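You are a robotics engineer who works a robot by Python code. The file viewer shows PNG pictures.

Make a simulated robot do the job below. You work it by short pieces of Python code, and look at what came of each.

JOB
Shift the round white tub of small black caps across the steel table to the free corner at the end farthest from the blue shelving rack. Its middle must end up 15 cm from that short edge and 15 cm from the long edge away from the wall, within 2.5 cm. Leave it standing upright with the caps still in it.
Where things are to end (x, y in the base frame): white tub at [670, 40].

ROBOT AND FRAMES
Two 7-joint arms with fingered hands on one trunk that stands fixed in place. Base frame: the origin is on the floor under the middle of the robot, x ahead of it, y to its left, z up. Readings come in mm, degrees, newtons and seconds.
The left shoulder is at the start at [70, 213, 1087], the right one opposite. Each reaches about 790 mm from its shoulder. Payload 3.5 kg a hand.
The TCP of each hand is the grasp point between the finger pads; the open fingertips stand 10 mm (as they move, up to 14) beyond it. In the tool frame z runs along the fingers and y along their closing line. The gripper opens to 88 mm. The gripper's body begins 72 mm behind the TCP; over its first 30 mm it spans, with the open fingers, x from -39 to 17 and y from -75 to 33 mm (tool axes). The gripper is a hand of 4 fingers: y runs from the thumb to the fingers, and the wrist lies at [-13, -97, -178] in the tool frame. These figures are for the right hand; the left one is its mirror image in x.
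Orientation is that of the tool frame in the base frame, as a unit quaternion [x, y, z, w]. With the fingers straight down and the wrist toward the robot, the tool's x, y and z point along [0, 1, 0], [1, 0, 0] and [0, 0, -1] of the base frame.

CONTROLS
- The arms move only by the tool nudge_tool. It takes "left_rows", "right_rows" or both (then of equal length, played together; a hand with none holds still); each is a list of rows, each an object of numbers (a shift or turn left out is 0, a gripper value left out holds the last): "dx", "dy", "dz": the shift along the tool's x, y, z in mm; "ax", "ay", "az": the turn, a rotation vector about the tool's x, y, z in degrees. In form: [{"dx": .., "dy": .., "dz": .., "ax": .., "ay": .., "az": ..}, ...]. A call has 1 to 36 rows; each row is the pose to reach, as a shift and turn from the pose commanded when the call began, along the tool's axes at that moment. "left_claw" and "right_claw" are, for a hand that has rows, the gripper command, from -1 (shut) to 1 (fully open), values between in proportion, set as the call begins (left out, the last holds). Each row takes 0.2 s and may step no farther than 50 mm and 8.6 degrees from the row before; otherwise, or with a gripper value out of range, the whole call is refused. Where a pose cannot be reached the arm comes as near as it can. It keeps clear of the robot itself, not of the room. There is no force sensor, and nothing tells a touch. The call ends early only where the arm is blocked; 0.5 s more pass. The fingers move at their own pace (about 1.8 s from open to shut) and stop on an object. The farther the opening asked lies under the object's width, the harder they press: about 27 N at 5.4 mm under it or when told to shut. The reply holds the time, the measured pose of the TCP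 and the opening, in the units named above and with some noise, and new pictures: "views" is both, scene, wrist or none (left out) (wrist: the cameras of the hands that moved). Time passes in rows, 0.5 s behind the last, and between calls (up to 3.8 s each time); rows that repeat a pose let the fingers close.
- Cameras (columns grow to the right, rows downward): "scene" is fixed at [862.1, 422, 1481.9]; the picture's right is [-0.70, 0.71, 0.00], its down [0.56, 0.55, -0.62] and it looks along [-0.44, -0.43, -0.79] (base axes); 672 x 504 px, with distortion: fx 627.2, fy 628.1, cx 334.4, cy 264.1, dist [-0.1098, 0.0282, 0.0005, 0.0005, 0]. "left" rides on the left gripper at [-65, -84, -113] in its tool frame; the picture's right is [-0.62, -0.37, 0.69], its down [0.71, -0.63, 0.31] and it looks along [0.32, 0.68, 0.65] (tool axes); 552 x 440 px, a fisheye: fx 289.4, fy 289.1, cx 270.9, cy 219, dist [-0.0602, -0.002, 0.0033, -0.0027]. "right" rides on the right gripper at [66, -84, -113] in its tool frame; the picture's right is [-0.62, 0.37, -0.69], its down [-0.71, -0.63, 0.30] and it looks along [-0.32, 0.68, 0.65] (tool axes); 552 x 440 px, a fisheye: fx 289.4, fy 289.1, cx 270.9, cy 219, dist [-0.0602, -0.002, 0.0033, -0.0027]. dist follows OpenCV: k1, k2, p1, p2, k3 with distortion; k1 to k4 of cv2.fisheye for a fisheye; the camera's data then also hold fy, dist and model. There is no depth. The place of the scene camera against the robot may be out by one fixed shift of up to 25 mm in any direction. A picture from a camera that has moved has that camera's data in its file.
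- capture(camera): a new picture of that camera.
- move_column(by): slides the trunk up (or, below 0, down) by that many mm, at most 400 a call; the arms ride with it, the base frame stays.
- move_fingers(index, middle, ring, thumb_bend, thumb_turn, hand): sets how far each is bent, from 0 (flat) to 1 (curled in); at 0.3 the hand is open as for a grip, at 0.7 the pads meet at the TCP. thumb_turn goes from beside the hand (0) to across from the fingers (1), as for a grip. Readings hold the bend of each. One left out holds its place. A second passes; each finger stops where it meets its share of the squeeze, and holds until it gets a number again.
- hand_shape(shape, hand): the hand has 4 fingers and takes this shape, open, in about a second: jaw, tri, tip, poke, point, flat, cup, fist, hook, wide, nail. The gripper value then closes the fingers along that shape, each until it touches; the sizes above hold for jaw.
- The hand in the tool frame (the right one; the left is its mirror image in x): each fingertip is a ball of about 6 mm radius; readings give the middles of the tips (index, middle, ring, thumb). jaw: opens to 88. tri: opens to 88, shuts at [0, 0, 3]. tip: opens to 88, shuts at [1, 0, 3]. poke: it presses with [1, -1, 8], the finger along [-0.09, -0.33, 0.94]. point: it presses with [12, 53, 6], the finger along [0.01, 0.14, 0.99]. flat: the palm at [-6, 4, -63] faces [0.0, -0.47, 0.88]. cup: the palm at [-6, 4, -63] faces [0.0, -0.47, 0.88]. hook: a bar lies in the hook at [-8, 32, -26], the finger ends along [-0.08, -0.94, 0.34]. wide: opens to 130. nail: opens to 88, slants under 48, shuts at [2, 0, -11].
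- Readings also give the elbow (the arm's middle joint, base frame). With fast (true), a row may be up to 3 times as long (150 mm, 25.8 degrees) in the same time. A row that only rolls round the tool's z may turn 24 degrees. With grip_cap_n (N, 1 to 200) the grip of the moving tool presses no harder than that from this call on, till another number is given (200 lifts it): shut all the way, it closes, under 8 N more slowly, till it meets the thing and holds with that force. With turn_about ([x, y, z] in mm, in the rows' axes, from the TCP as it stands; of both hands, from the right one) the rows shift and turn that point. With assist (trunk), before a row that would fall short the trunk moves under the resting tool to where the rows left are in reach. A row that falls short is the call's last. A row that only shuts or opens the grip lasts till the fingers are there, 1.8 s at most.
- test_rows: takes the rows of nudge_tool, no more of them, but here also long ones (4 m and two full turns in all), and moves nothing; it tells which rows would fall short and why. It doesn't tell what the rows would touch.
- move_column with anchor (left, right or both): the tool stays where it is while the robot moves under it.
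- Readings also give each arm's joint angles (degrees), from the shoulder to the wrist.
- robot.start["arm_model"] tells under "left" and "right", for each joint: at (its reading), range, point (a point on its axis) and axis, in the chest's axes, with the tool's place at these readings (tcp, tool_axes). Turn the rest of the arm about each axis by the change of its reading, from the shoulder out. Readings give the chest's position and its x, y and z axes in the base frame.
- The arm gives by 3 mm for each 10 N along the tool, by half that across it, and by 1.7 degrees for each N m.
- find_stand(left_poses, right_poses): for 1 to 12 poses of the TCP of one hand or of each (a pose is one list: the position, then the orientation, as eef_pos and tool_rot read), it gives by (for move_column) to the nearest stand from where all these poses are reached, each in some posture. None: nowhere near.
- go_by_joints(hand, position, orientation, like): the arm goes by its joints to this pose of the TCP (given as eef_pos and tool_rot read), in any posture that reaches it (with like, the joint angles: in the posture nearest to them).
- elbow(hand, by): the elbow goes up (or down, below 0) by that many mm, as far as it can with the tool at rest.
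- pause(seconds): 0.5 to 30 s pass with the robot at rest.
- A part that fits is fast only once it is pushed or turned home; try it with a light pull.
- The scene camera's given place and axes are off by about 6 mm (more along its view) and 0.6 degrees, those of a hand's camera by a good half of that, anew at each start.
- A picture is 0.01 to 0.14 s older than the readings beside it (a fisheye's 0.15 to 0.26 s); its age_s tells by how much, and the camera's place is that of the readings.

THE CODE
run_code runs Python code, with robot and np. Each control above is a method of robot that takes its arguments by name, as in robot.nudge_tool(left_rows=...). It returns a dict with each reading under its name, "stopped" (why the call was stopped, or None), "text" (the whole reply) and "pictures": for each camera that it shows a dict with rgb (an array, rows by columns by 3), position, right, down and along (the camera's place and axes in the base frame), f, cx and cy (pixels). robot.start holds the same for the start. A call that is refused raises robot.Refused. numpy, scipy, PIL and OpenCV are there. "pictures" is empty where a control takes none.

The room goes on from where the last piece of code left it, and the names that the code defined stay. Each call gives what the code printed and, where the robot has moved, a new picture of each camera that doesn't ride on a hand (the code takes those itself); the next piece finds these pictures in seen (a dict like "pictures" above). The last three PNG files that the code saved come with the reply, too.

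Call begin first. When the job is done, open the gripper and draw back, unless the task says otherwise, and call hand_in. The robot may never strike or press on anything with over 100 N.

Request:
begin()

```text
The code runs in /workdir/runs/start0.
clock: 0.0
left_eef_pos: [491.5, 269.5, 939.0]
left_tool_rot: [0.707, 0.707, 0.0, -0.001]
left_width: 87.8
left_shape: jaw
left_bend: [0.3, 0.3, 0.3, 0.3, 0.97]
left_fingertips: [[-5.4, 49.1, 2.0], [8.4, 49.6, 2.4], [23.7, 50.1, 0.1], [-0.4, -50.4, 1.2]]
left_joint angles: [153.4, -6.2, -23.7, 122.7, -23.9, 3.6, -7.1]
left_elbow: [223.0, 192.3, 1337.0]
right_eef_pos: [480.7, -60.1, 1040.6]
right_tool_rot: [0.707, 0.707, -0.001, -0.001]
right_width: 87.5
right_shape: jaw
right_bend: [0.3, 0.3, 0.3, 0.3, 0.97]
right_fingertips: [[5.6, 49.2, 1.6], [-9.6, 49.1, 3.0], [-24.0, 50.0, 0.5], [0.0, -50.3, 0.5]]
right_joint angles: [148.0, 16.0, 60.5, 111.5, 61.2, -10.4, 3.0]
right_elbow: [233.3, -268.3, 1325.9]
trunk travel left (down, up): [-650.0, 190.0]
chest position: [2.3, -0.2, 1086.8]
chest axes: [[1.0, -0.0002, -0.0028], [0.0002, 1.0, -0.0003], [0.0028, 0.0003, 1.0]]
at 0 s; pictures: scene
```

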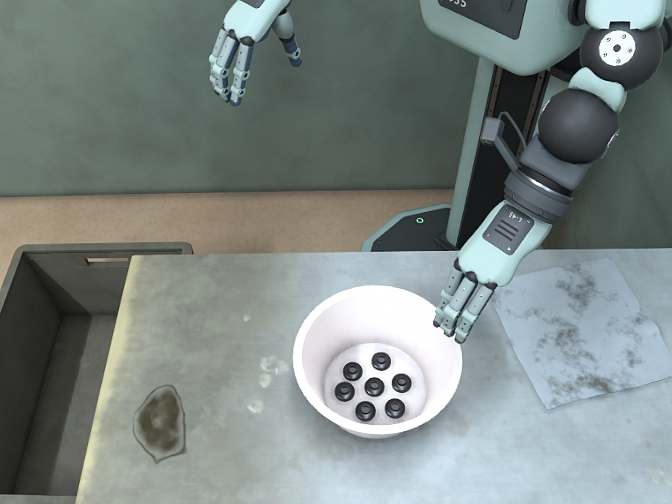

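```python
from PIL import Image
import cv2
print({k:(v if k not in('pictures','arm_model','text') else None) for k,v in robot.start.items()})
print(robot.start['arm_model'])
P={}
for c in ['scene','left','right']:
    r=robot.capture(camera=c)
    p=r['pictures'][c]; P[c]=p
    print(c,{k:v for k,v in p.items() if k!='rgb'})
    im=Image.fromarray(p['rgb']); im.resize((im.width*2,im.height*2),Image.LANCZOS).save(c+'.png')
```

```text
{'stopped': None, 'text': None, 'clock': 0.0, 'left_eef_pos': [491.5, 269.5, 939.0], 'left_tool_rot': [0.707, 0.707, 0.0, -0.001], 'left_width': 87.8, 'left_shape': 'jaw', 'left_bend': [0.3, 0.3, 0.3, 0.3, 0.97], 'left_fingertips': [[-5.4, 49.1, 2.0], [8.4, 49.6, 2.4], [23.7, 50.1, 0.1], [-0.4, -50.4, 1.2]], 'left_joint angles': [153.4, -6.2, -23.7, 122.7, -23.9, 3.6, -7.1], 'left_elbow': [223.0, 192.3, 1337.0], 'right_eef_pos': [480.7, -60.1, 1040.6], 'right_tool_rot': [0.707, 0.707, -0.001, -0.001], 'right_width': 87.5, 'right_shape': 'jaw', 'right_bend': [0.3, 0.3, 0.3, 0.3, 0.97], 'right_fingertips': [[5.6, 49.2, 1.6], [-9.6, 49.1, 3.0], [-24.0, 50.0, 0.5], [0.0, -50.3, 0.5]], 'right_joint angles': [148.0, 16.0, 60.5, 111.5, 61.2, -10.4, 3.0], 'right_elbow': [233.3, -268.3, 1325.9], 'trunk travel left (down, up)': [-650.0, 190.0], 'chest position': [2.3, -0.2, 1086.8], 'chest axes': [[1.0, -0.0002, -0.0028], [0.0002, 1.0, -0.0003], [0.0028, 0.0003, 1.0]], 'pictures': None, 'arm_model': None}
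{'left': {'at': [153.39, -6.23, -23.67, 122.66, -23.89, 3.56, -7.15], 'range': [[-66.0, 170.0], [-23.0, 147.0], [-147.0, 147.0], [2.0, 144.0], [-84.0, 84.0], [-115.0, 115.0], [-172.0, 172.0]], 'point': [[66.9, 145.0, 0.4], [66.9, 212.5, 0.4], [106.1, 202.9, 79.2], [221.9, 191.9, 252.4], [349.4, 283.0, 93.1], [389.6, 282.5, 32.9], [422.9, 282.5, -10.8]], 'axis': [[0.0, -1.0, -0.0003], [-0.8953, -0.0001, 0.4454], [-0.4428, 0.1089, -0.89], [-0.3152, 0.9104, 0.2682], [0.8258, 0.1238, 0.5502], [0.0988, -0.9923, 0.075], [-0.6055, -0.0001, 0.7958]], 'slides': [False, False, False, False, False, False, False], 'tcp': [487.3, 269.9, -144.5], 'tool_axes': [[0.0003, 1.0, 0.0003], [1.0, -0.0003, 0.0046], [0.0046, 0.0003, -1.0]]}, 'right': {'at': [147.96, 16.01, 60.53, 111.53, 61.21, -10.43, 2.96], 'range': [[-66.0, 170.0], [-23.0, 147.0], [-147.0, 147.0], [2.0, 144.0], [-84.0, 84.0], [-115.0, 115.0], [-172.0, 172.0]], 'point': [[66.9, -145.8, 0.3], [66.9, -213.2, 0.3], [111.9, -237.7, 72.5], [232.5, -270.5, 239.5], [322.9, -74.1, 183.0], [376.4, -73.4, 134.4], [409.7, -73.4, 90.6]], 'axis': [[0.0, -1.0, -0.0003], [0.8492, 0.0002, -0.5281], [0.5076, -0.2761, 0.8162], [-0.6676, 0.4727, 0.5751], [-0.672, -0.0503, -0.7388], [0.0408, -0.9987, 0.0309], [0.6055, 0.0001, -0.7959]], 'slides': [False, False, False, False, False, False, False], 'tcp': [474.1, -60.8, -43.0], 'tool_axes': [[0.0003, 1.0, 0.0004], [1.0, -0.0003, 0.0046], [0.0046, 0.0004, -1.0]]}}
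scene {'position': array([ 862.1,  422. , 1481.9]), 'right': array([-0.6992,  0.7149,  0.    ]), 'down': array([ 0.562 ,  0.5496, -0.6182]), 'along': array([-0.4419, -0.4322, -0.786 ]), 'f': 627.2, 'cx': 334.4, 'cy': 264.1, 'fy': 628.1, 'dist': array([-0.1098,  0.0282,  0.0005,  0.0005,  0.    ]), 'model': 'radial', 'age_s': 0.047}
left {'position': array([ 409.3,  205.4, 1051.8]), 'right': array([-0.3689, -0.6195, -0.6929]), 'down': array([-0.6306,  0.7145, -0.3031]), 'along': array([ 0.6828,  0.3251, -0.6543]), 'f': 289.4, 'cx': 270.9, 'cy': 219.0, 'fy': 289.1, 'dist': array([-0.0602, -0.002 ,  0.0033, -0.0027]), 'model': 'fisheye', 'age_s': 0.152}
right {'position': array([ 396.5,    5.1, 1152.9]), 'right': array([ 0.3681, -0.62  ,  0.693 ]), 'down': array([-0.631 , -0.7139, -0.3036]), 'along': array([ 0.6829, -0.3255, -0.654 ]), 'f': 289.4, 'cx': 270.9, 'cy': 219.0, 'fy': 289.1, 'dist': array([-0.0602, -0.002 ,  0.0033, -0.0027]), 'model': 'fisheye', 'age_s': 0.254}
at 0 s; pictures: scene.png, left.png, right.png
```

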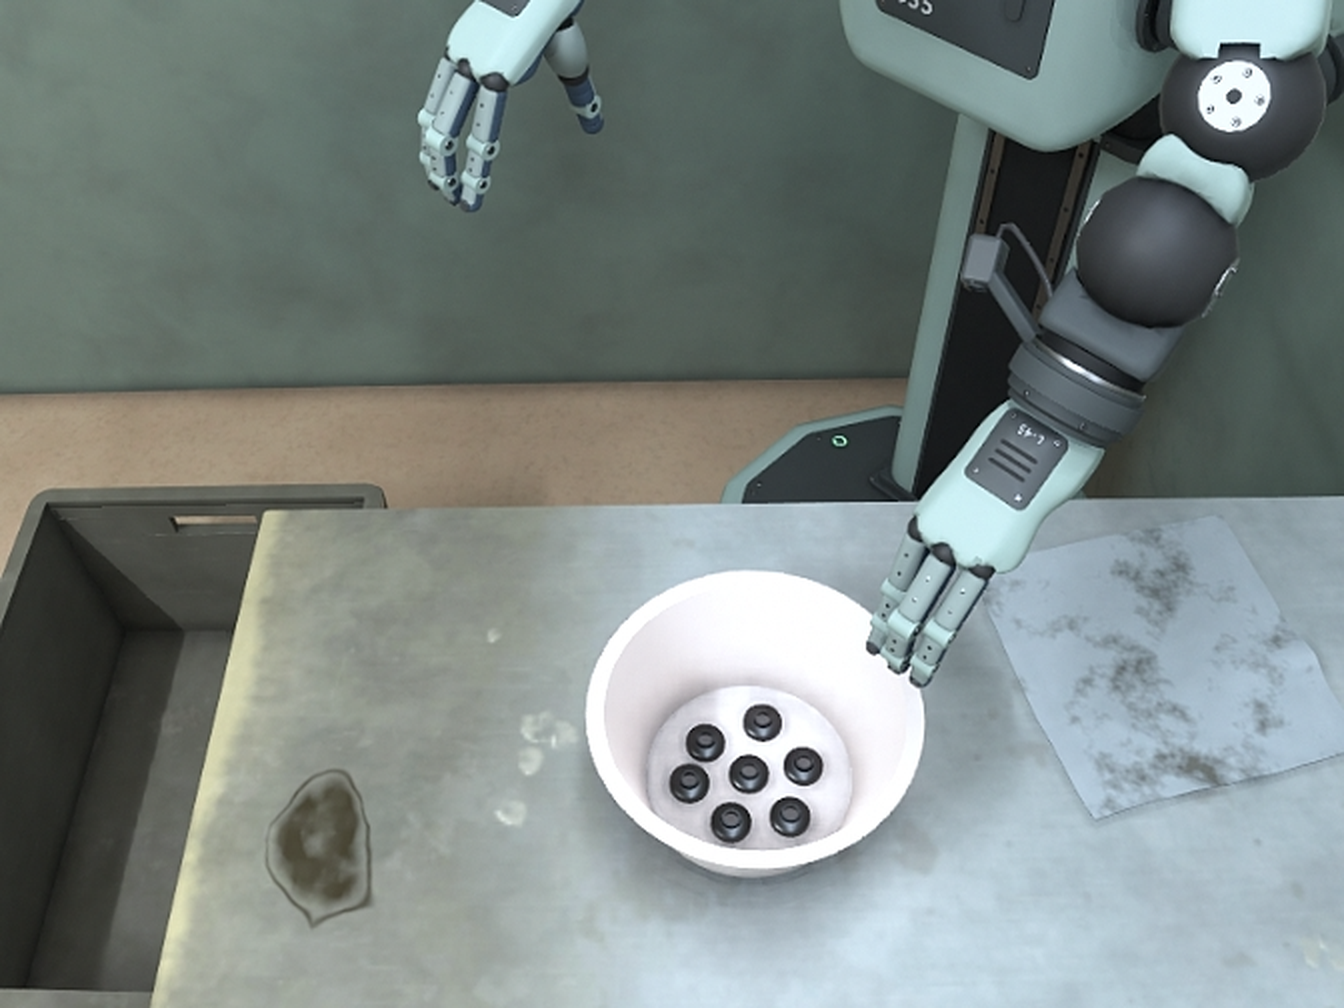

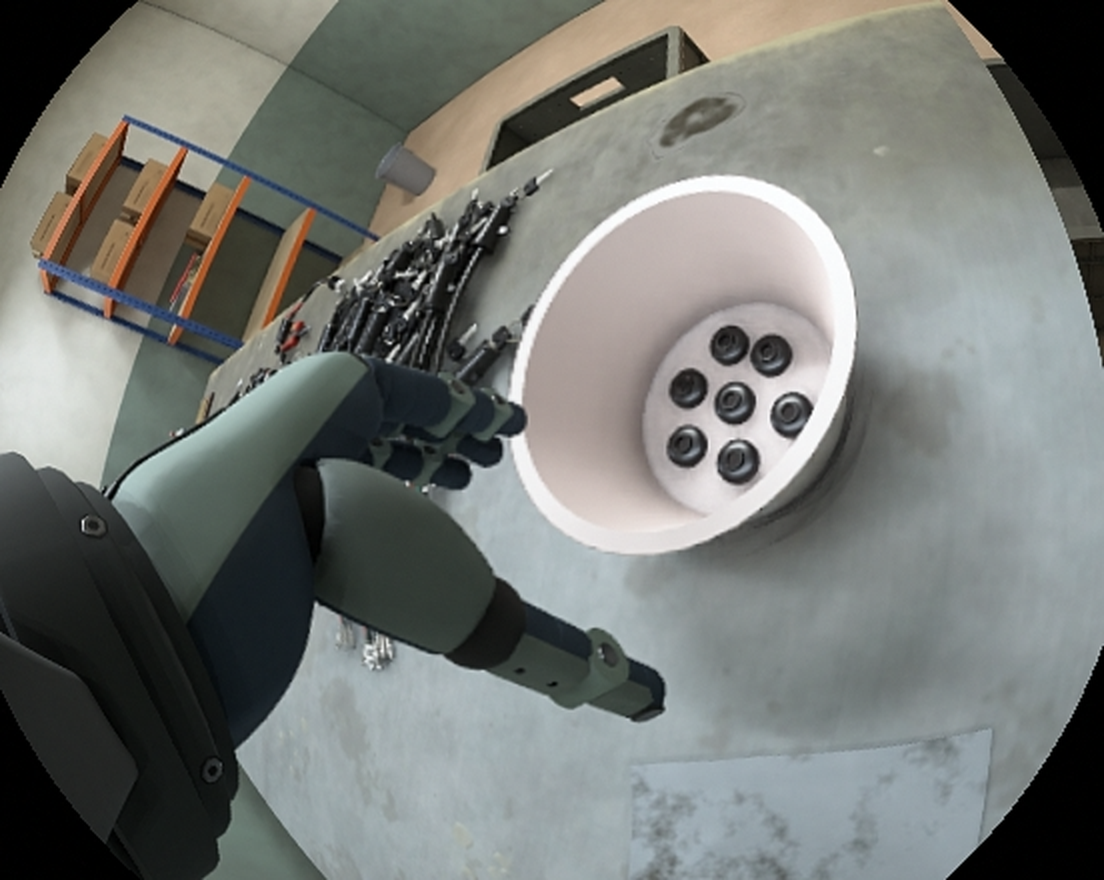

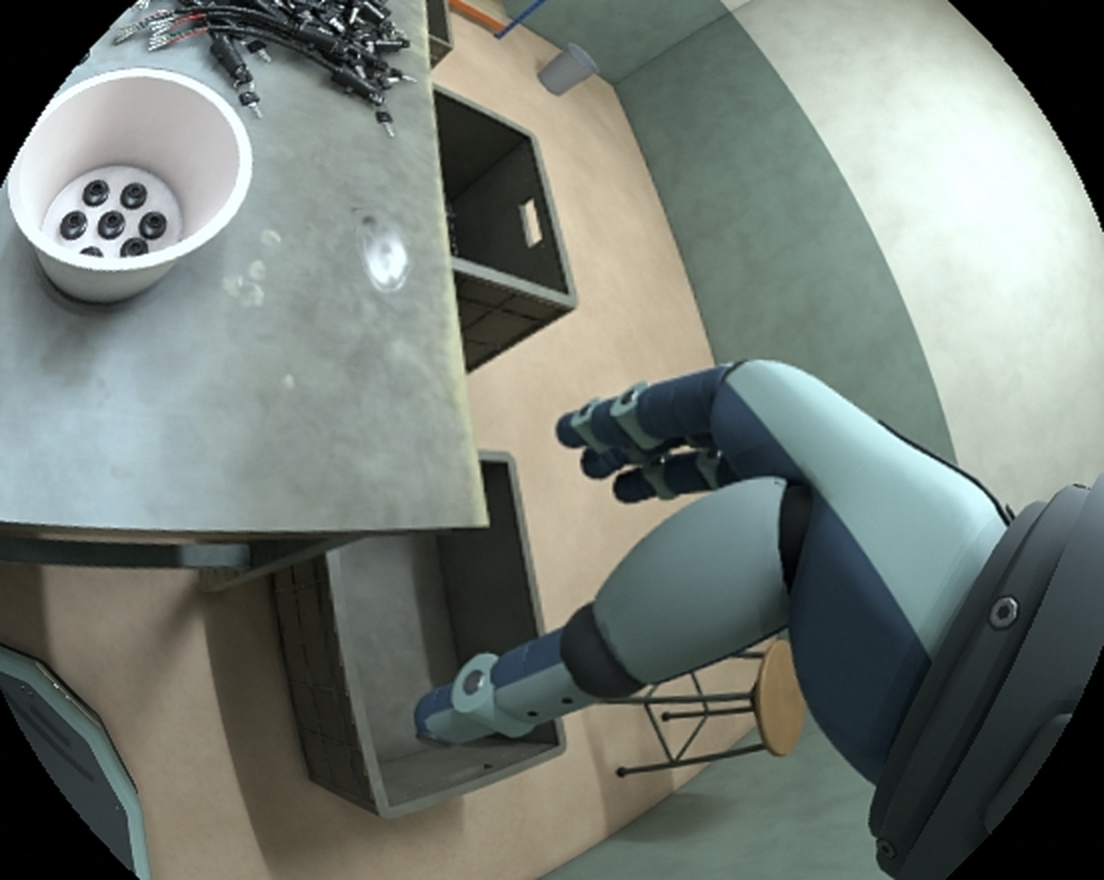

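```python
def camR(p): return np.array([p['right'],p['down'],p['along']]).T
def K(p): return np.array([[p['f'],0,p['cx']],[0,p['fy'],p['cy']],[0,0,1.]])
def ray(p,uv):
    a=np.array(uv,float).reshape(-1,1,2)
    if p['model']=='fisheye': n=cv2.fisheye.undistortPoints(a,K(p),np.array(p['dist'],float).reshape(4,1))
    else: n=cv2.undistortPoints(a,K(p),np.array(p['dist'],float))
    n=n.reshape(-1,2); d=np.c_[n,np.ones(len(n))]@camR(p).T
    d/=np.linalg.norm(d,axis=1)[:,None]
    return d if np.ndim(uv)>1 else d[0]
def proj(p,X):
    X=np.array(X,float); one=X.ndim==1
    Xc=((X.reshape(-1,3)-p['position'])@camR(p)).reshape(-1,1,3)
    if p['model']=='fisheye': u,_=cv2.fisheye.projectPoints(Xc,np.zeros(3),np.zeros(3),K(p),np.array(p['dist'],float).reshape(4,1))
    else: u,_=cv2.projectPoints(Xc,np.zeros(3),np.zeros(3),K(p),np.array(p['dist'],float))
    u=u.reshape(-1,2); return u[0] if one else u
def onz(p,uv,z):
    d=ray(p,uv); t=(z-p['position'][2])/d[...,2]
    return p['position']+d*np.expand_dims(t,-1)
def tri(obs):
    A=np.zeros((3,3));b=np.zeros(3);L=[]
    for p,uv in obs:
        d=ray(p,uv);M=np.eye(3)-np.outer(d,d);A+=M;b+=M@p['position'];L.append((M,p['position']))
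    X=np.linalg.solve(A,b)
    return X.round(1),[round(float(np.linalg.norm(M@(X-o))),1) for M,o in L]
S,L,R=P['scene'],P['left'],P['right']
h=lambda u,v:((u-.5)/2,(v-.5)/2)
print('corner',tri([(S,h(264,511)),(L,h(945,3)),(R,h(488,526))]),tri([(L,h(945,3)),(R,h(488,526))]))
print('cap',tri([(S,h(748,770)),(L,h(735,402)),(R,h(111,223))]),tri([(L,h(735,402)),(R,h(111,223))]))
print('spot',tri([(S,h(493,635)),(L,h(880,151)),(R,h(289,381))]),tri([(L,h(880,151)),(R,h(289,381))]))
print('paper',tri([(S,h(1095,820)),(L,h(632,766))]))
```

```text
corner (array([ 666.8, -175.6,  782.5]), [7.1, 9.1, 3.6]) (array([ 678.9, -184.4,  766.7]), [3.9, 3.9])
cap (array([578.3, 215.3, 800.6]), [4.7, 7.9, 4.3]) (array([588.8, 223.4, 782. ]), [3.4, 3.4])
spot (array([621.2,  27.4, 788.8]), [6.8, 10.8, 5.5]) (array([634.7,  25.6, 769. ]), [5.2, 5.2])
paper (array([460.1, 381.1, 801.1]), [0.5, 0.5])
at 0 s; pictures: none, as the robot has not moved
```

```python
def crop(p,x0,y0,x1,y1,s,name,pts=None,grid=20):
    im=cv2.resize(p['rgb'][y0:y1,x0:x1],None,fx=s,fy=s,interpolation=cv2.INTER_CUBIC)
    if grid:
        for x in range((x0//grid+1)*grid,x1,grid):
            X=int((x-x0+.5)*s); cv2.line(im,(X,0),(X,8),(255,255,0),1); cv2.putText(im,str(x),(X-12,20),0,0.4,(255,255,0),1)
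        for y in range((y0//grid+1)*grid,y1,grid):
            Y=int((y-y0+.5)*s); cv2.line(im,(0,Y),(8,Y),(255,255,0),1); cv2.putText(im,str(y),(10,Y+4),0,0.4,(255,255,0),1)
    if pts is not None:
        for u,v in pts: cv2.circle(im,(int((u-x0+.5)*s),int((v-y0+.5)*s)),1,(255,0,0),-1)
    Image.fromarray(im).save(name)
def rimpts(p,seed,thr=200):
    g=p['rgb'].min(2)
    m=(g>thr).astype(np.uint8)
    n,lab=cv2.connectedComponents(m)
    k=lab[seed[1],seed[0]]
    cs,_=cv2.findContours((lab==k).astype(np.uint8),cv2.RETR_EXTERNAL,cv2.CHAIN_APPROX_NONE)
    return max(cs,key=len).reshape(-1,2).astype(float)
cS=rimpts(S,(297,360),225); cL=rimpts(L,(370,92),185); cR=rimpts(R,(122,80),195)
crop(S,280,270,480,450,5,'a.png',cS); crop(L,240,70,450,290,4,'b.png',cL); crop(R,0,20,150,170,6,'c.png',cR)
```

```text
at 0 s; pictures: a.png, b.png, c.png
```

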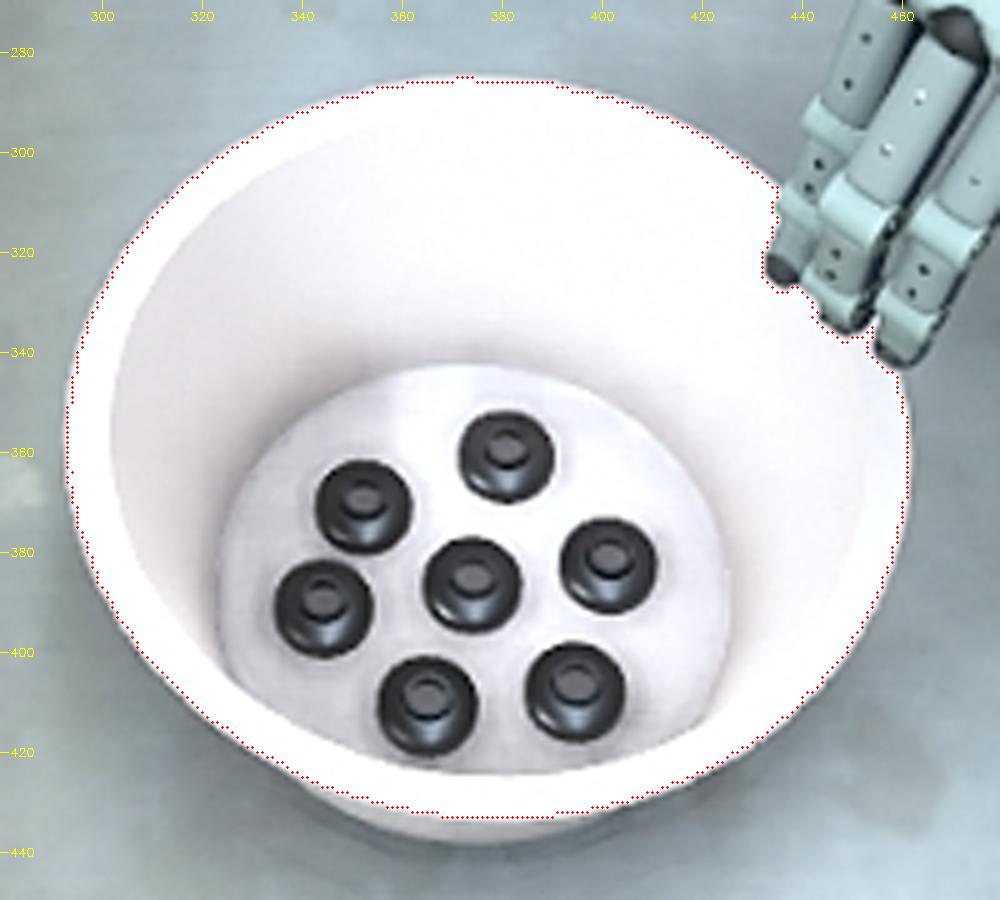

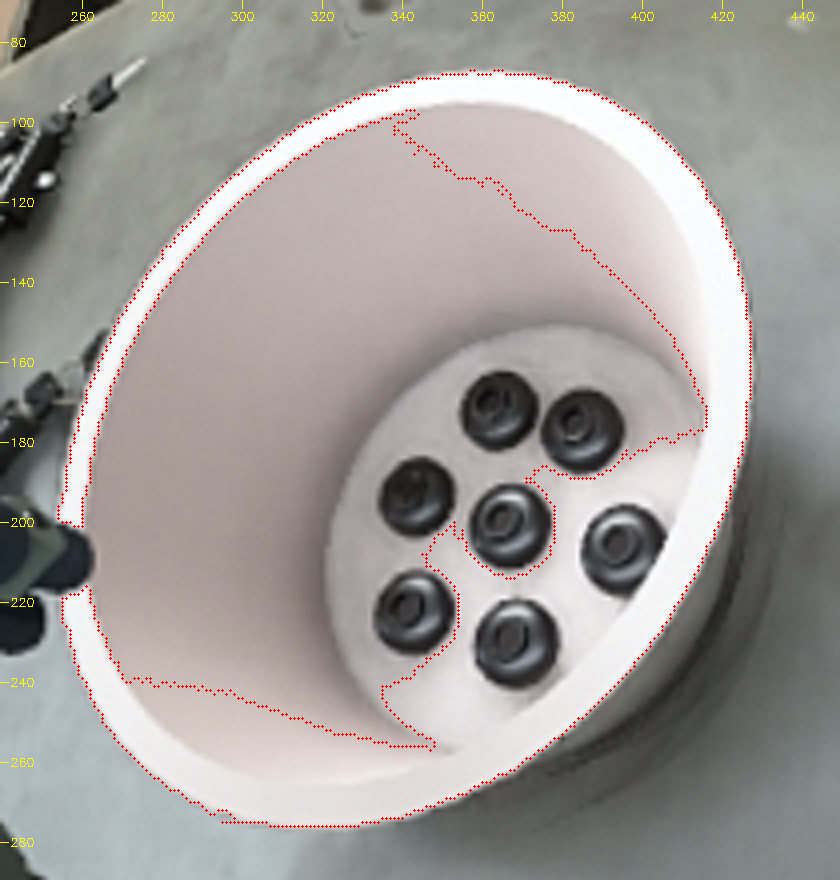

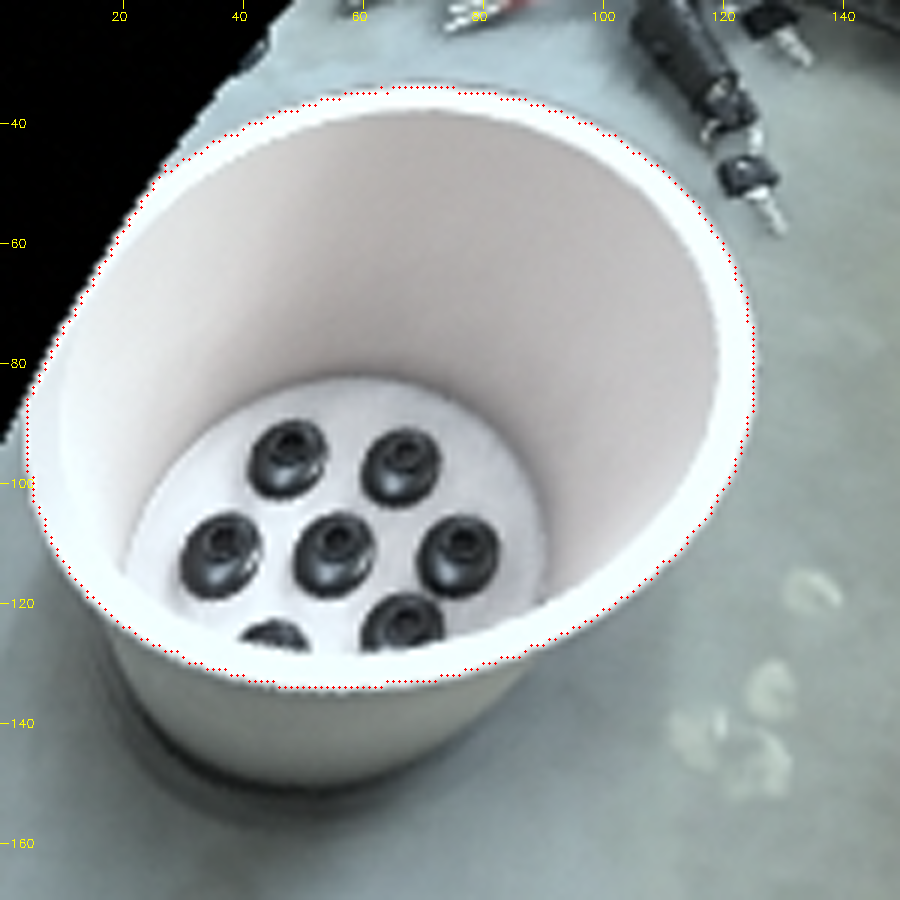

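```python
from scipy.optimize import least_squares
def hullpts(c):
    hl=cv2.convexHull(c.astype(np.float32)); 
    return np.array([q for q in c if abs(cv2.pointPolygonTest(hl,(float(q[0]),float(q[1])),True))<0.8])
hS,hL,hR=hullpts(cS),hullpts(cL),hullpts(cR)
hR=hR[~((hR[:,0]<30)&(hR[:,1]<90))]
def circ(pts):
    A=np.c_[2*pts[:,:2],np.ones(len(pts))]; s=np.linalg.lstsq(A,(pts[:,:2]**2).sum(1),rcond=None)[0]
    r=np.sqrt(s[2]+s[0]**2+s[1]**2); return s[0],s[1],r,np.std(np.linalg.norm(pts[:,:2]-s[:2],axis=1))
for z in [860,870,880,890,900]:
    print(z,[np.round(circ(onz(p,c,z)),1).tolist() for p,c in [(S,hS),(L,hL),(R,hR)]])
# table edges
for z in [765,775,785]:
    print(z,onz(S,h(264,511),z).round(),onz(L,h(945,3),z).round(),onz(R,h(488,526),z).round())
    print('   ',onz(S,[h(1343,496),h(152,1005)],z).round().tolist(),onz(R,[h(2,521),h(432,80)],z).round().tolist())
# fingertips in scene
from scipy.spatial.transform import Rotation as Rot
st=robot.start
for hd in['left','right']:
    Rm=Rot.from_quat(st[hd+'_tool_rot']).as_matrix(); T=np.array(st[hd+'_fingertips'])@Rm.T+st[hd+'_eef_pos']
    print(hd,proj(S,T).round(1).tolist(), proj(P[hd],st[hd+'_eef_pos']).round(1),proj(P[hd],T).round(1).tolist())
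crop(S,190,20,320,120,7,'a.png')
```

```text
860 [[571.0, 205.0, 95.6, 0.5], [596.3, 225.7, 97.7, 0.5], [587.1, 222.6, 96.1, 0.7]]
870 [[575.7, 208.5, 94.1, 0.5], [586.5, 224.6, 92.6, 0.5], [580.6, 215.2, 92.8, 0.6]]
880 [[580.4, 212.0, 92.5, 0.5], [576.8, 223.6, 87.5, 0.4], [574.1, 207.8, 89.5, 0.6]]
890 [[585.0, 215.5, 91.0, 0.5], [567.0, 222.5, 82.4, 0.4], [567.6, 200.3, 86.2, 0.6]]
900 [[589.7, 219.0, 89.5, 0.5], [557.3, 221.4, 77.3, 0.4], [561.0, 192.9, 83.0, 0.6]]
765 [ 658. -200.  765.] [ 686. -189.  765.] [ 676. -185.  765.]
    [[75.0, 374.0, 765.0], [916.0, 58.0, 765.0]] [[387.0, 107.0, 765.0], [1107.0, 240.0, 765.0]]
775 [ 661. -191.  775.] [ 676. -175.  775.] [ 668. -180.  775.]
    [[86.0, 375.0, 775.0], [915.0, 63.0, 775.0]] [[387.0, 104.0, 775.0], [1088.0, 234.0, 775.0]]
785 [ 664. -182.  785.] [ 667. -161.  785.] [ 661. -175.  785.]
    [[97.0, 376.0, 785.0], [914.0, 68.0, 785.0]] [[388.0, 101.0, 785.0], [1070.0, 228.0, 785.0]]
left [[443.8, 332.1], [454.1, 340.7], [466.2, 348.9], [503.9, 278.5]] [286.3 272.2] [[262.7, 209.5], [250.0, 224.5], [233.8, 239.1], [332.4, 351.8]]
right [[238.4, 109.1], [230.1, 104.3], [221.3, 97.6], [298.9, 69.0]] [258.9 270.6] [[281.9, 208.1], [294.2, 225.6], [309.9, 238.6], [215.3, 350.0]]
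at 0 s; pictures: a.png
```

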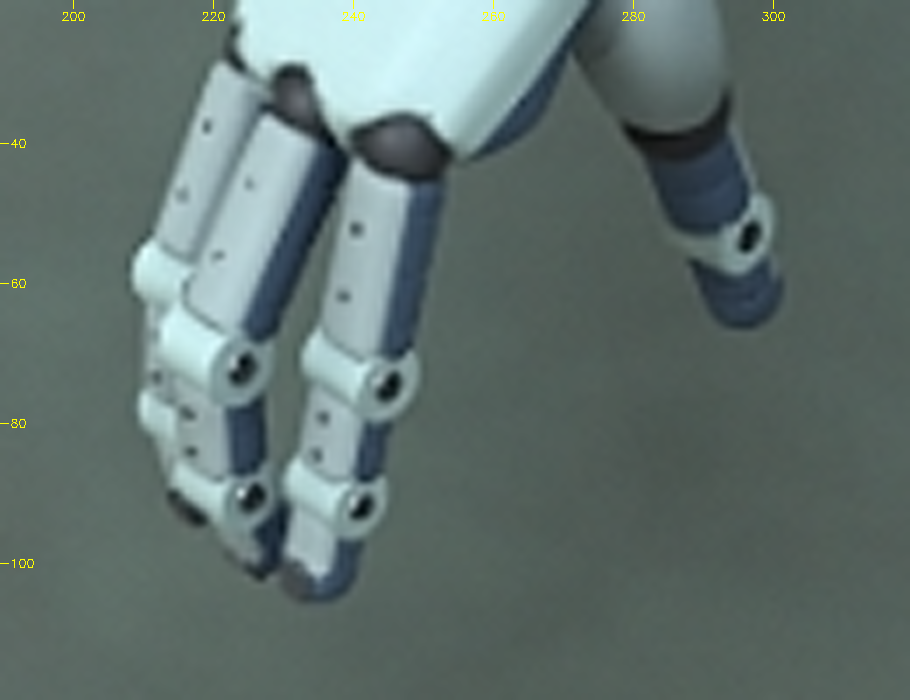

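```python
R0=np.array([[0,1,0],[1,0,0],[0,0,-1.]]).T
def gpose(hd,C,z,yaw,pitch,r=79,lean=0):
    # yaw: inward yaw from wrist-toward-robot; pitch about closing line so wrist leans to the robot
    s=-1 if hd=='left' else 1
    Rm=Rot.from_euler('z',s*yaw,degrees=True).as_matrix()@R0
    y=Rm[:,1].copy()
    Rm=Rm@Rot.from_euler('x',lean,degrees=True).as_matrix()@Rot.from_euler('y',-s*pitch,degrees=True).as_matrix()
    p=np.array([C[0],C[1],z])-y*r
    return p,Rm
def P7(p,Rm): return [float(v) for v in p]+[float(v) for v in Rot.from_matrix(Rm).as_quat()]
C0=np.array([582,220.]);C1=np.array([670,40.])
for yaw,pitch in [(90,0),(90,20),(80,10),(80,20),(70,0),(70,10),(70,20),(60,0)]:
    lp=[P7(*gpose('left',c,z,yaw,pitch)) for c in(C0,C1) for z in(850,930)]
    rp=[P7(*gpose('right',c,z,yaw,pitch)) for c in(C0,C1) for z in(850,930)]
    r=robot.find_stand(left_poses=lp,right_poses=rp)
    print(yaw,pitch,gpose('left',C0,850,yaw,pitch)[1][:,2].round(2),gpose('right',C0,850,yaw,pitch)[1][:,2].round(2),r['text'])
```

```text
90 0 [ 0.  0. -1.] [ 0.  0. -1.] by: None
90 20 [ 0.34  0.   -0.94] [ 0.34 -0.   -0.94] by: 0.0
80 10 [ 0.17  0.03 -0.98] [ 0.17 -0.03 -0.98] by: 0.0
80 20 [ 0.34  0.06 -0.94] [ 0.34 -0.06 -0.94] by: 0.0
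70 0 [ 0.  0. -1.] [ 0.  0. -1.] by: 0.0
70 10 [ 0.16  0.06 -0.98] [ 0.16 -0.06 -0.98] by: 0.0
70 20 [ 0.32  0.12 -0.94] [ 0.32 -0.12 -0.94] by: 0.0
60 0 [ 0.  0. -1.] [ 0.  0. -1.] by: 0.0
at 0 s; pictures: scene
```

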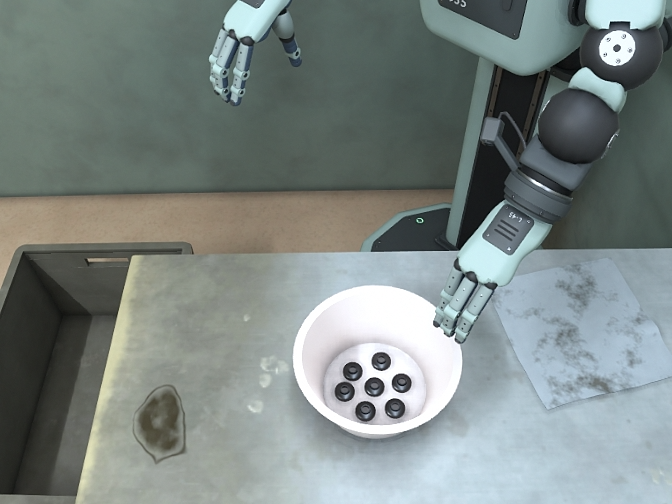

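```python
cur=dict(robot.start)
def pose(hd): return np.array(cur[hd+'_eef_pos'],float),Rot.from_quat(cur[hd+'_tool_rot']).as_matrix()
def mkrows(hd,p1,R1,n,ease=True):
    p0,Ra=pose(hd)
    d=Ra.T@(np.array(p1)-p0); rv=Rot.from_matrix(Ra.T@R1).as_rotvec(degrees=True) if R1 is not None else np.zeros(3)
    rows=[]
    for i in range(1,n+1):
        t=i/n
        if ease: t=0.5*t+0.5*(0.5-0.5*np.cos(np.pi*t))
        rows.append(dict(zip(['dx','dy','dz','ax','ay','az'],[float(v) for v in np.r_[d*t,rv*t]])))
    return rows
def need(hd,p1,R1,step,astep):
    p0,Ra=pose(hd); a=0 if R1 is None else np.degrees(Rot.from_matrix(Ra.T@R1).magnitude())
    return int(max(1,np.ceil(np.linalg.norm(np.array(p1)-p0)/step),np.ceil(a/astep)))
def show(r):
    print('t',r.get('clock'),'stopped',r['stopped'])
    for hd in['left','right']:
        print(' ',hd,r[hd+'_eef_pos'],r[hd+'_tool_rot'],'w',r[hd+'_width'],'J',r[hd+'_joint angles'],'el',r[hd+'_elbow'])
def upd(r):
    cur.update({k:v for k,v in r.items() if k!='pictures'}); show(r); return r
def go(left=None,right=None,step=20,astep=5,test=False,**kw):
    T={k:v for k,v in[('left',left),('right',right)] if v is not None}
    n=min(36,max(need(k,v[0],v[1],step,astep) for k,v in T.items()))
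    a={k+'_rows':mkrows(k,v[0],v[1],n) for k,v in T.items()}
    if test:
        r=robot.test_rows(**a); print(r['text']); return r
    return upd(robot.nudge_tool(**a,**kw))
V=[('scene',S),('left',L),('right',R)]
def snap(cams=('left','right','scene'),save=True):
    out={}
    for c in cams:
        p=robot.capture(camera=c)['pictures'][c]; out[c]=p; V.append((c,p))
        if save:
            im=Image.fromarray(p['rgb']); im.resize((im.width*2,im.height*2),Image.LANCZOS).save(c+'.png')
    print('views up to',len(V)-1)
    return out
go(left=([500,320,1040],R0),right=([540,40,1040],R0),test=True)
go(left=([500,320,1040],R0),right=([540,40,1040],R0))
A1=snap(('left','right'))
```

```text
every row is in reach
left fingertips at the last pose, as now bent (base frame): [[549.0, 316.0, 1039.0], [550.0, 330.0, 1038.0], [550.0, 344.0, 1041.0], [450.0, 321.0, 1040.0]]
right fingertips at the last pose, as now bent (base frame): [[587.0, 45.0, 1039.0], [588.0, 31.0, 1038.0], [588.0, 17.0, 1041.0], [488.0, 40.0, 1040.0]]
t 2.5 stopped None
  left [501.1, 320.0, 1039.4] [0.707, 0.707, 0.0, 0.0] w 87.8 J [163.5, -2.2, -30.7, 111.6, -26.8, -17.6, -9.2] el [180.8, 215.8, 1364.0]
  right [537.3, 40.4, 1040.6] [0.707, 0.707, -0.001, -0.001] w 87.5 J [140.6, -5.1, 58.6, 82.7, 59.2, -17.4, -1.2] el [265.8, -162.5, 1303.9]
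views up to 4
at 2 s; pictures: scene, left.png, right.png
```

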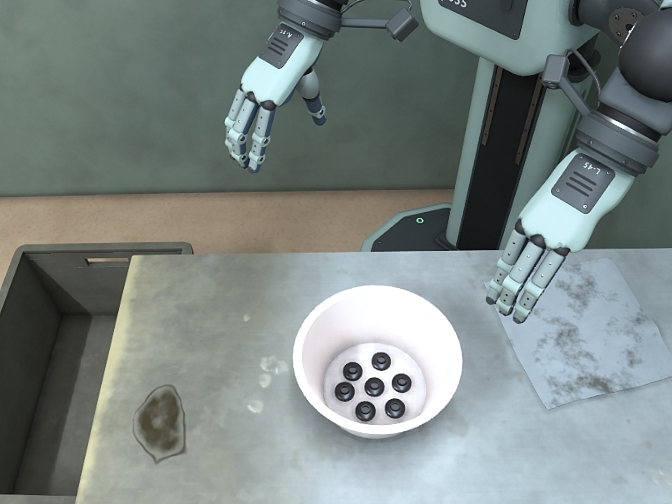

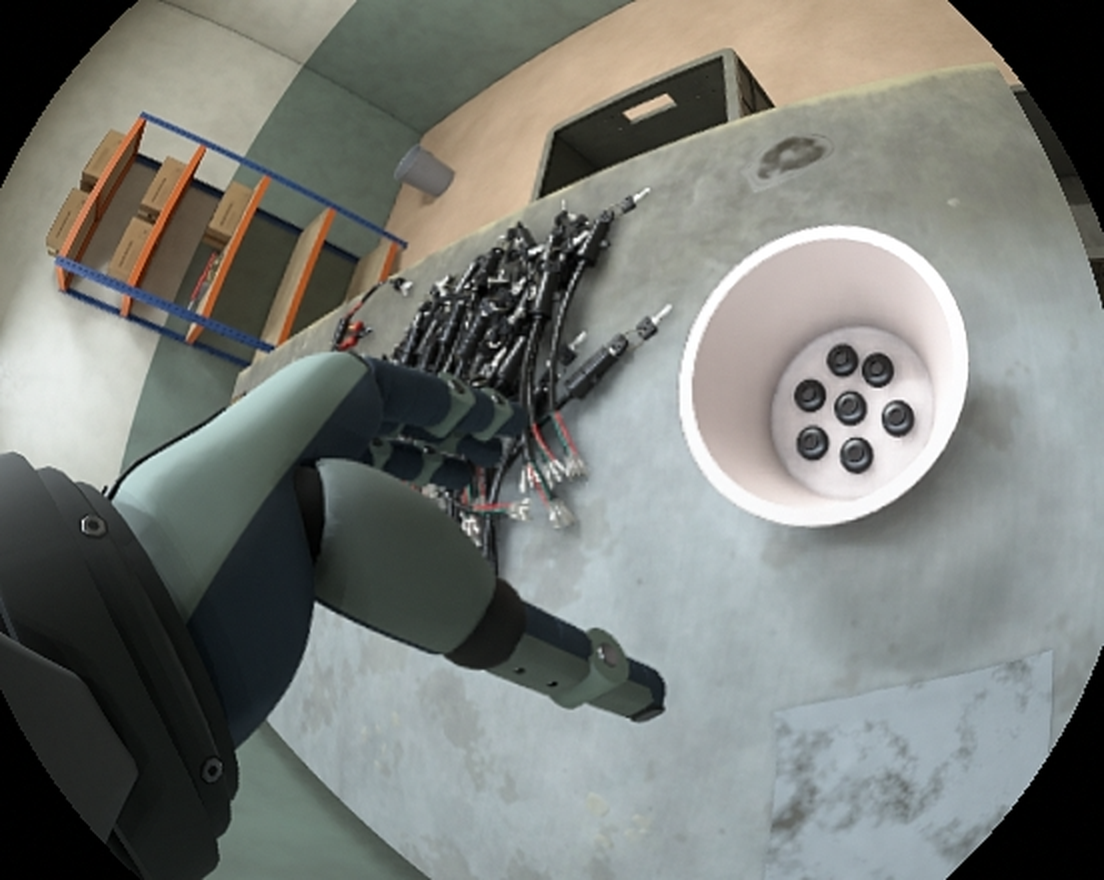

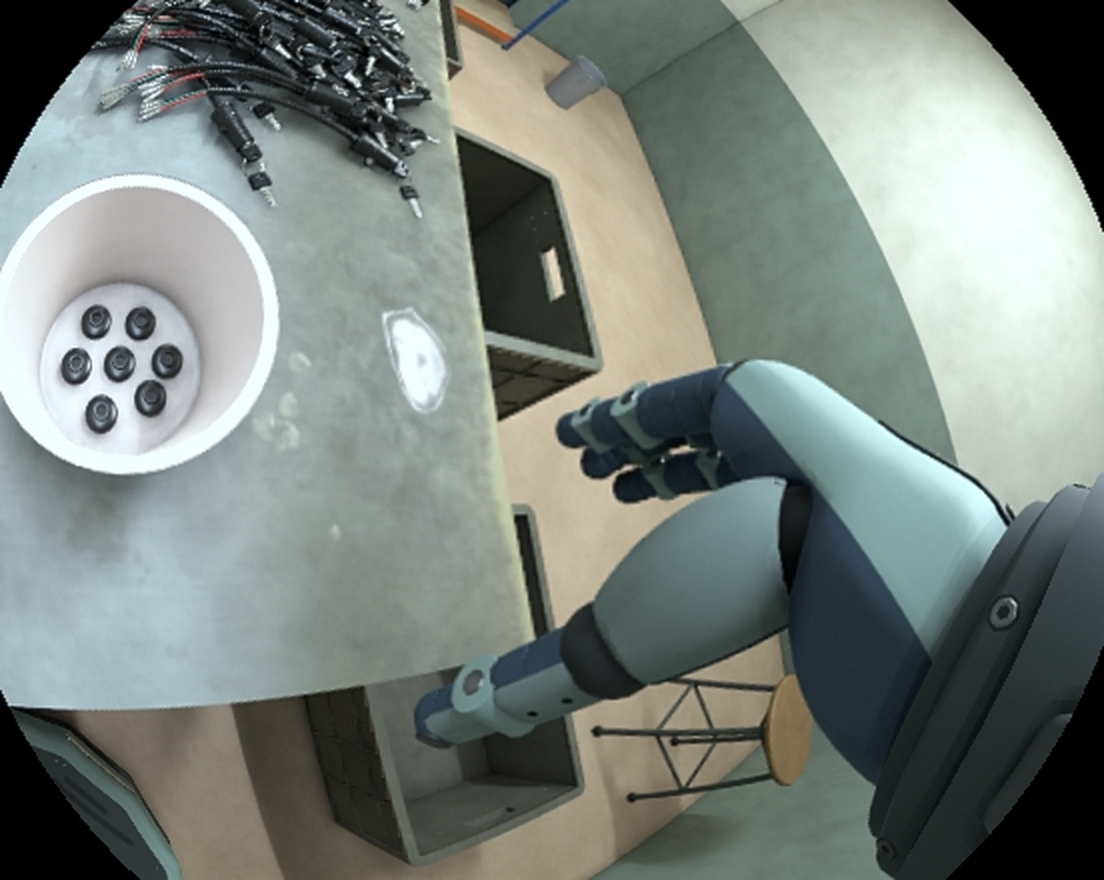

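```python
YAW,PITCH=75,15
hl=gpose('left',C0,975,YAW,PITCH,r=130);hr=gpose('right',C0,975,YAW,PITCH,r=130)
r=go(left=hl,right=hr,test=True)
if r['text'].startswith('every row'):
    go(left=hl,right=hr)
    A2=snap(('left','right'))
```

```text
every row is in reach
left fingertips at the last pose, as now bent (base frame): [[556.0, 298.0, 973.0], [569.0, 300.0, 976.0], [582.0, 304.0, 983.0], [535.0, 395.0, 975.0]]
right fingertips at the last pose, as now bent (base frame): [[558.0, 142.0, 972.0], [572.0, 139.0, 975.0], [584.0, 136.0, 982.0], [537.0, 45.0, 974.0]]
t 6.8 stopped None
  left [547.7, 345.9, 976.4] [0.983, 0.131, 0.129, -0.017] w 87.8 J [139.1, 23.2, -27.7, 76.8, -59.7, -39.3, -68.6] el [263.0, 342.2, 1272.6]
  right [548.0, 94.4, 976.0] [0.129, 0.983, -0.017, 0.13] w 87.5 J [130.1, 1.0, 50.0, 83.4, 17.9, -19.5, -67.6] el [307.4, -195.7, 1265.2]
views up to 6
at 7 s; pictures: scene, left.png, right.png
```

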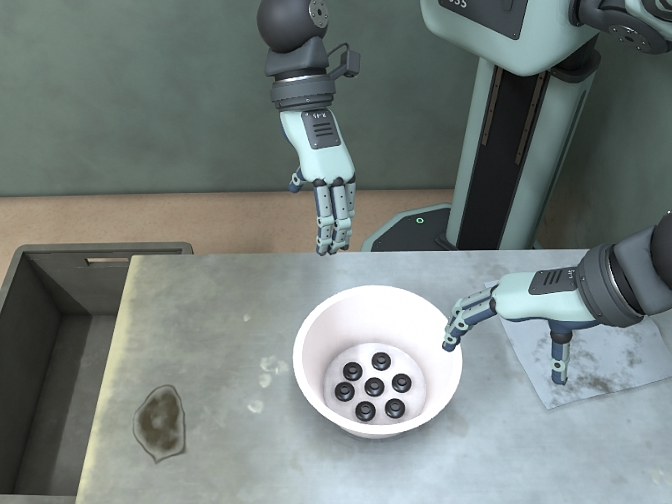

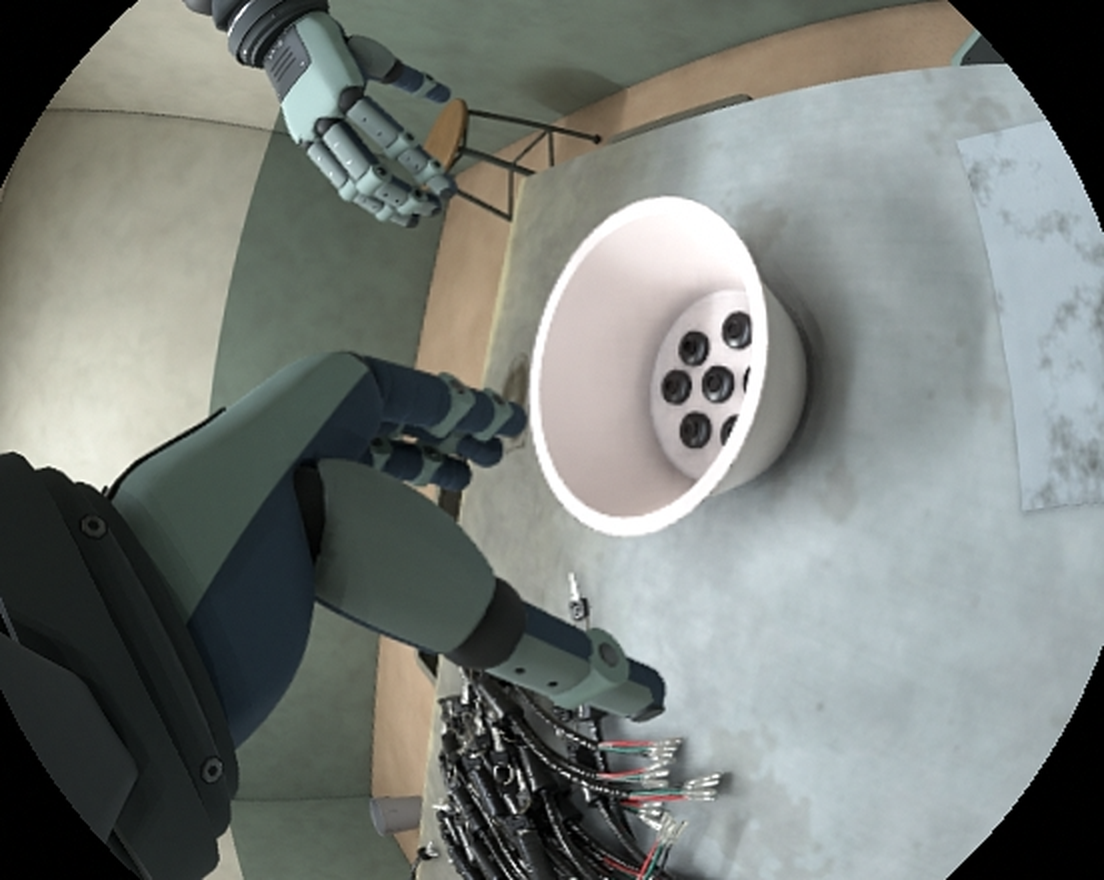

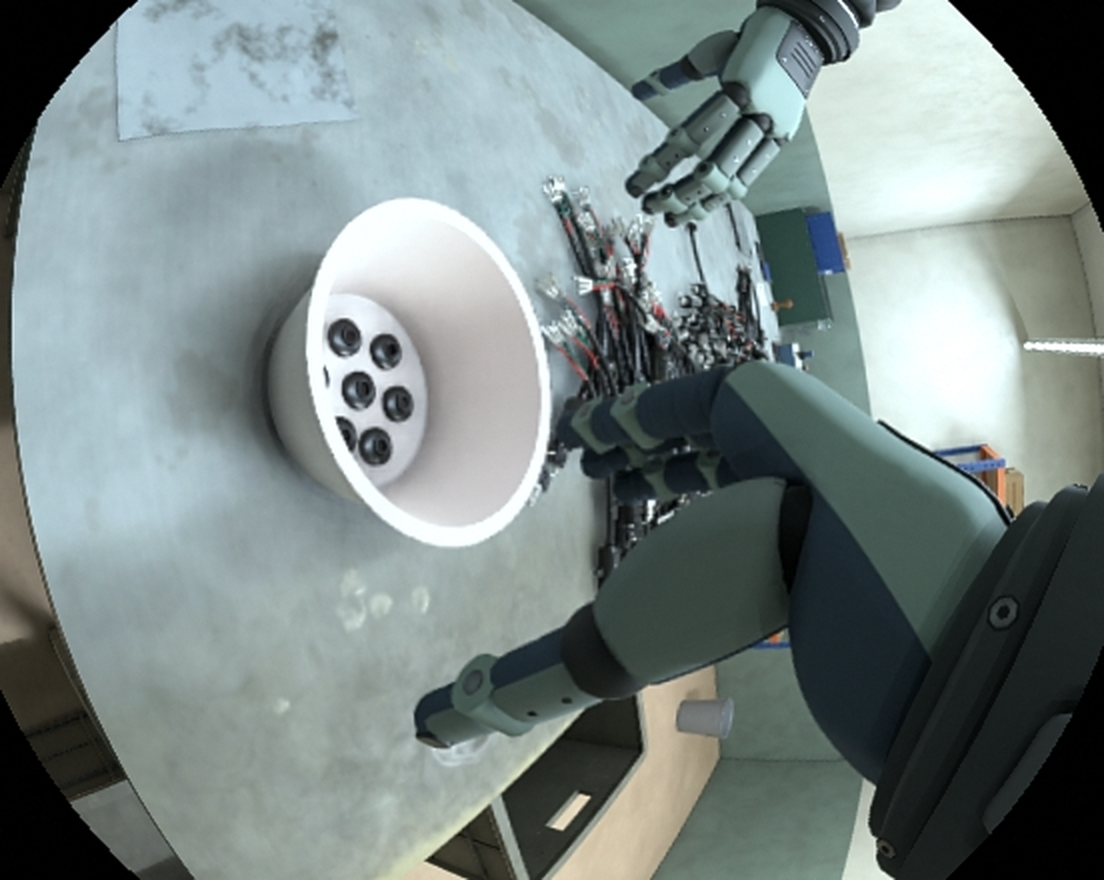

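```python
def rimauto(p,C,z,r,n=72):
    # subpixel outer edge of the bright rim, searched along the normal of the predicted outline
    g=p['rgb'].min(2).astype(np.float32)
    from scipy.ndimage import map_coordinates
    th=np.linspace(0,2*np.pi,n,endpoint=False)
    f=lambda t,rr:proj(p,np.c_[C[0]+rr*np.cos(t),C[1]+rr*np.sin(t),np.full(len(t),z)])
    u=f(th,r); tn=f(th+.01,r)-u; nn=np.c_[tn[:,1],-tn[:,0]]; nn/=np.linalg.norm(nn,axis=1)[:,None]
    nn*=np.sign(((u-u.mean(0))*nn).sum(1))[:,None]
    s=np.arange(-8,8.01,.25); out=[]
    for a,b in zip(u,nn):
        q=a+s[:,None]*b
        if q[:,0].min()<1 or q[:,1].min()<1 or q[:,0].max()>g.shape[1]-2 or q[:,1].max()>g.shape[0]-2: continue
        v=map_coordinates(g,[q[:,1],q[:,0]],order=1)
        d=v[:-6]-v[6:]; ok=(v[:-6]>205)&(v[6:]>60)
        d=np.where(ok,d,0)
        k=d.argmax()
        if d[k]>25: out.append(q[k+3])
    return np.array(out)
RP=[rimauto(p,C0,872,92) for c,p in V]
print([len(x) for x in RP])
pts={'corner':{0:(264,511),1:(945,3),2:(488,526),3:(996,63),5:(526,177)},
 'spot':{0:(493,635),1:(880,151),2:(289,381),3:(953,202),4:(335,532),6:(282,706)},
 'paper1':{0:(1095,820),1:(632,766),3:(776,712),5:(1022,511),6:(357,119)},
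 'paper2':{1:(992,729),3:(1053,649),5:(957,142),6:(119,141)}}
names=list(pts)
def corr(c,p,x):
    i={'scene':0,'left':6,'right':12}[c]; Rc=camR(p); q=dict(p)
    q['position']=p['position']+Rc@x[i:i+3]; Rn=Rc@Rot.from_rotvec(x[i+3:i+6],degrees=True).as_matrix()
    q['right'],q['down'],q['along']=Rn.T; return q
def res(x):
    r=[]; Q=[corr(c,p,x) for c,p in V[:7]]
    cx,cy,z,rr,zt=x[18:23]
    for q,u in zip(Q,RP):
        X=onz(q,u,z); r+=list((np.linalg.norm(X[:,:2]-[cx,cy],axis=1)-rr)/1.5)
    for j,nm in enumerate(names):
        X=np.r_[x[23+2*j:25+2*j],zt]
        for i,uv in pts[nm].items(): r+=list((proj(Q[i],X)-h(*uv))/0.7)
    r+=list(x[0:3]/15)+list(x[3:6]/.6)+list(x[6:9]/3)+list(x[9:12]/.4)+list(x[12:15]/3)+list(x[15:18]/.4)
    return np.array(r)
x0=np.r_[np.zeros(18),582,220,872,92,775,670,-180,628,27,450,380,400,220]
so=least_squares(res,x0,loss='soft_l1'); xb=so.x
sd=np.sqrt(np.diag(np.linalg.inv(so.jac.T@so.jac)))
print(xb.round(1)); print(sd.round(1)); print(np.std(so.fun),np.abs(so.fun).max()); print(so.fun[-58:].round(1))
Sc=corr('scene',S,xb); print('scene shift',Sc['position']-S['position'])
zt=xb[22]
e1=onz(Sc,[h(264,511),h(800,503),h(1343,496)],zt); e2=onz(Sc,[h(264,511),h(205,768),h(152,1005)],zt)
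print(e1.round(),e2.round())
u1=(e1[2]-e1[0])[:2];u1/=np.linalg.norm(u1);u2=(e2[2]-e2[0])[:2];u2/=np.linalg.norm(u2)
print(u1,u2,u1@u2,'goal from edges',xb[23:25]+150*(u1+u2))
for i in (5,6): crop(V[i][1],100 if i==6 else 240,80,300 if i==6 else 440,290,4,'v%d.png'%i,RP[i])
```

```text
[42, 70, 65, 72, 53, 72, 72]
[ 5.300e+00  7.300e+00  1.040e+01 -6.000e-01 -0.000e+00  8.000e-01
  1.050e+01 -5.000e-01  2.000e+00 -2.000e-01  0.000e+00  5.000e-01
 -8.900e+00 -2.300e+00  6.700e+00  1.000e-01  1.000e-01 -1.000e-01
  5.822e+02  2.186e+02  8.615e+02  9.290e+01  7.751e+02  6.637e+02
 -1.705e+02  6.222e+02  2.810e+01  4.607e+02  3.890e+02  3.603e+02
  2.202e+02]
[3.8 5.4 3.6 0.4 0.3 0.2 1.8 0.9 2.2 0.2 0.1 0.1 2.2 1.  2.1 0.2 0.1 0.1
 0.4 0.3 2.3 0.2 2.3 1.4 1.7 0.8 0.7 1.  0.8 1.  0.7]
1.1045320565961916 10.3871681201029
[ 0.7 -0.4 -0.8 -3.2 -1.   1.  -0.3 -0.2 -3.   0.6 -2.1  1.4  2.3 -1.5
 -0.4  0.5  0.1  0.5  0.1 -0.9 -0.4 -1.  -0.8  0.2  0.3  0.3 -1.9 -0.
  0.4 -0.6  0.8 -0.   0.2  0.5 -2.2  0.7 -0.9 -0.2 -0.4  0.9  0.4  0.5
  0.7 -1.  -0.   1.3  3.5 -0.2  0.7 -0.5  0.1  1.2 -3.  -0.8  2.2  0.3
  0.3 -0.3]
scene shift [ -4.20199524   3.34816785 -12.6994032 ]
[[ 664. -171.  775.]
 [ 396.  103.  775.]
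 [ 117.  389.  775.]] [[ 664. -171.  775.]
 [ 810.  -29.  775.]
 [ 916.   73.  775.]]
[-0.6998692   0.71427103] [0.71765307 0.6964008 ] -0.004844371189903163 goal from edges [666.33587742  41.08786808]
at 7 s; pictures: v5.png, v6.png
```

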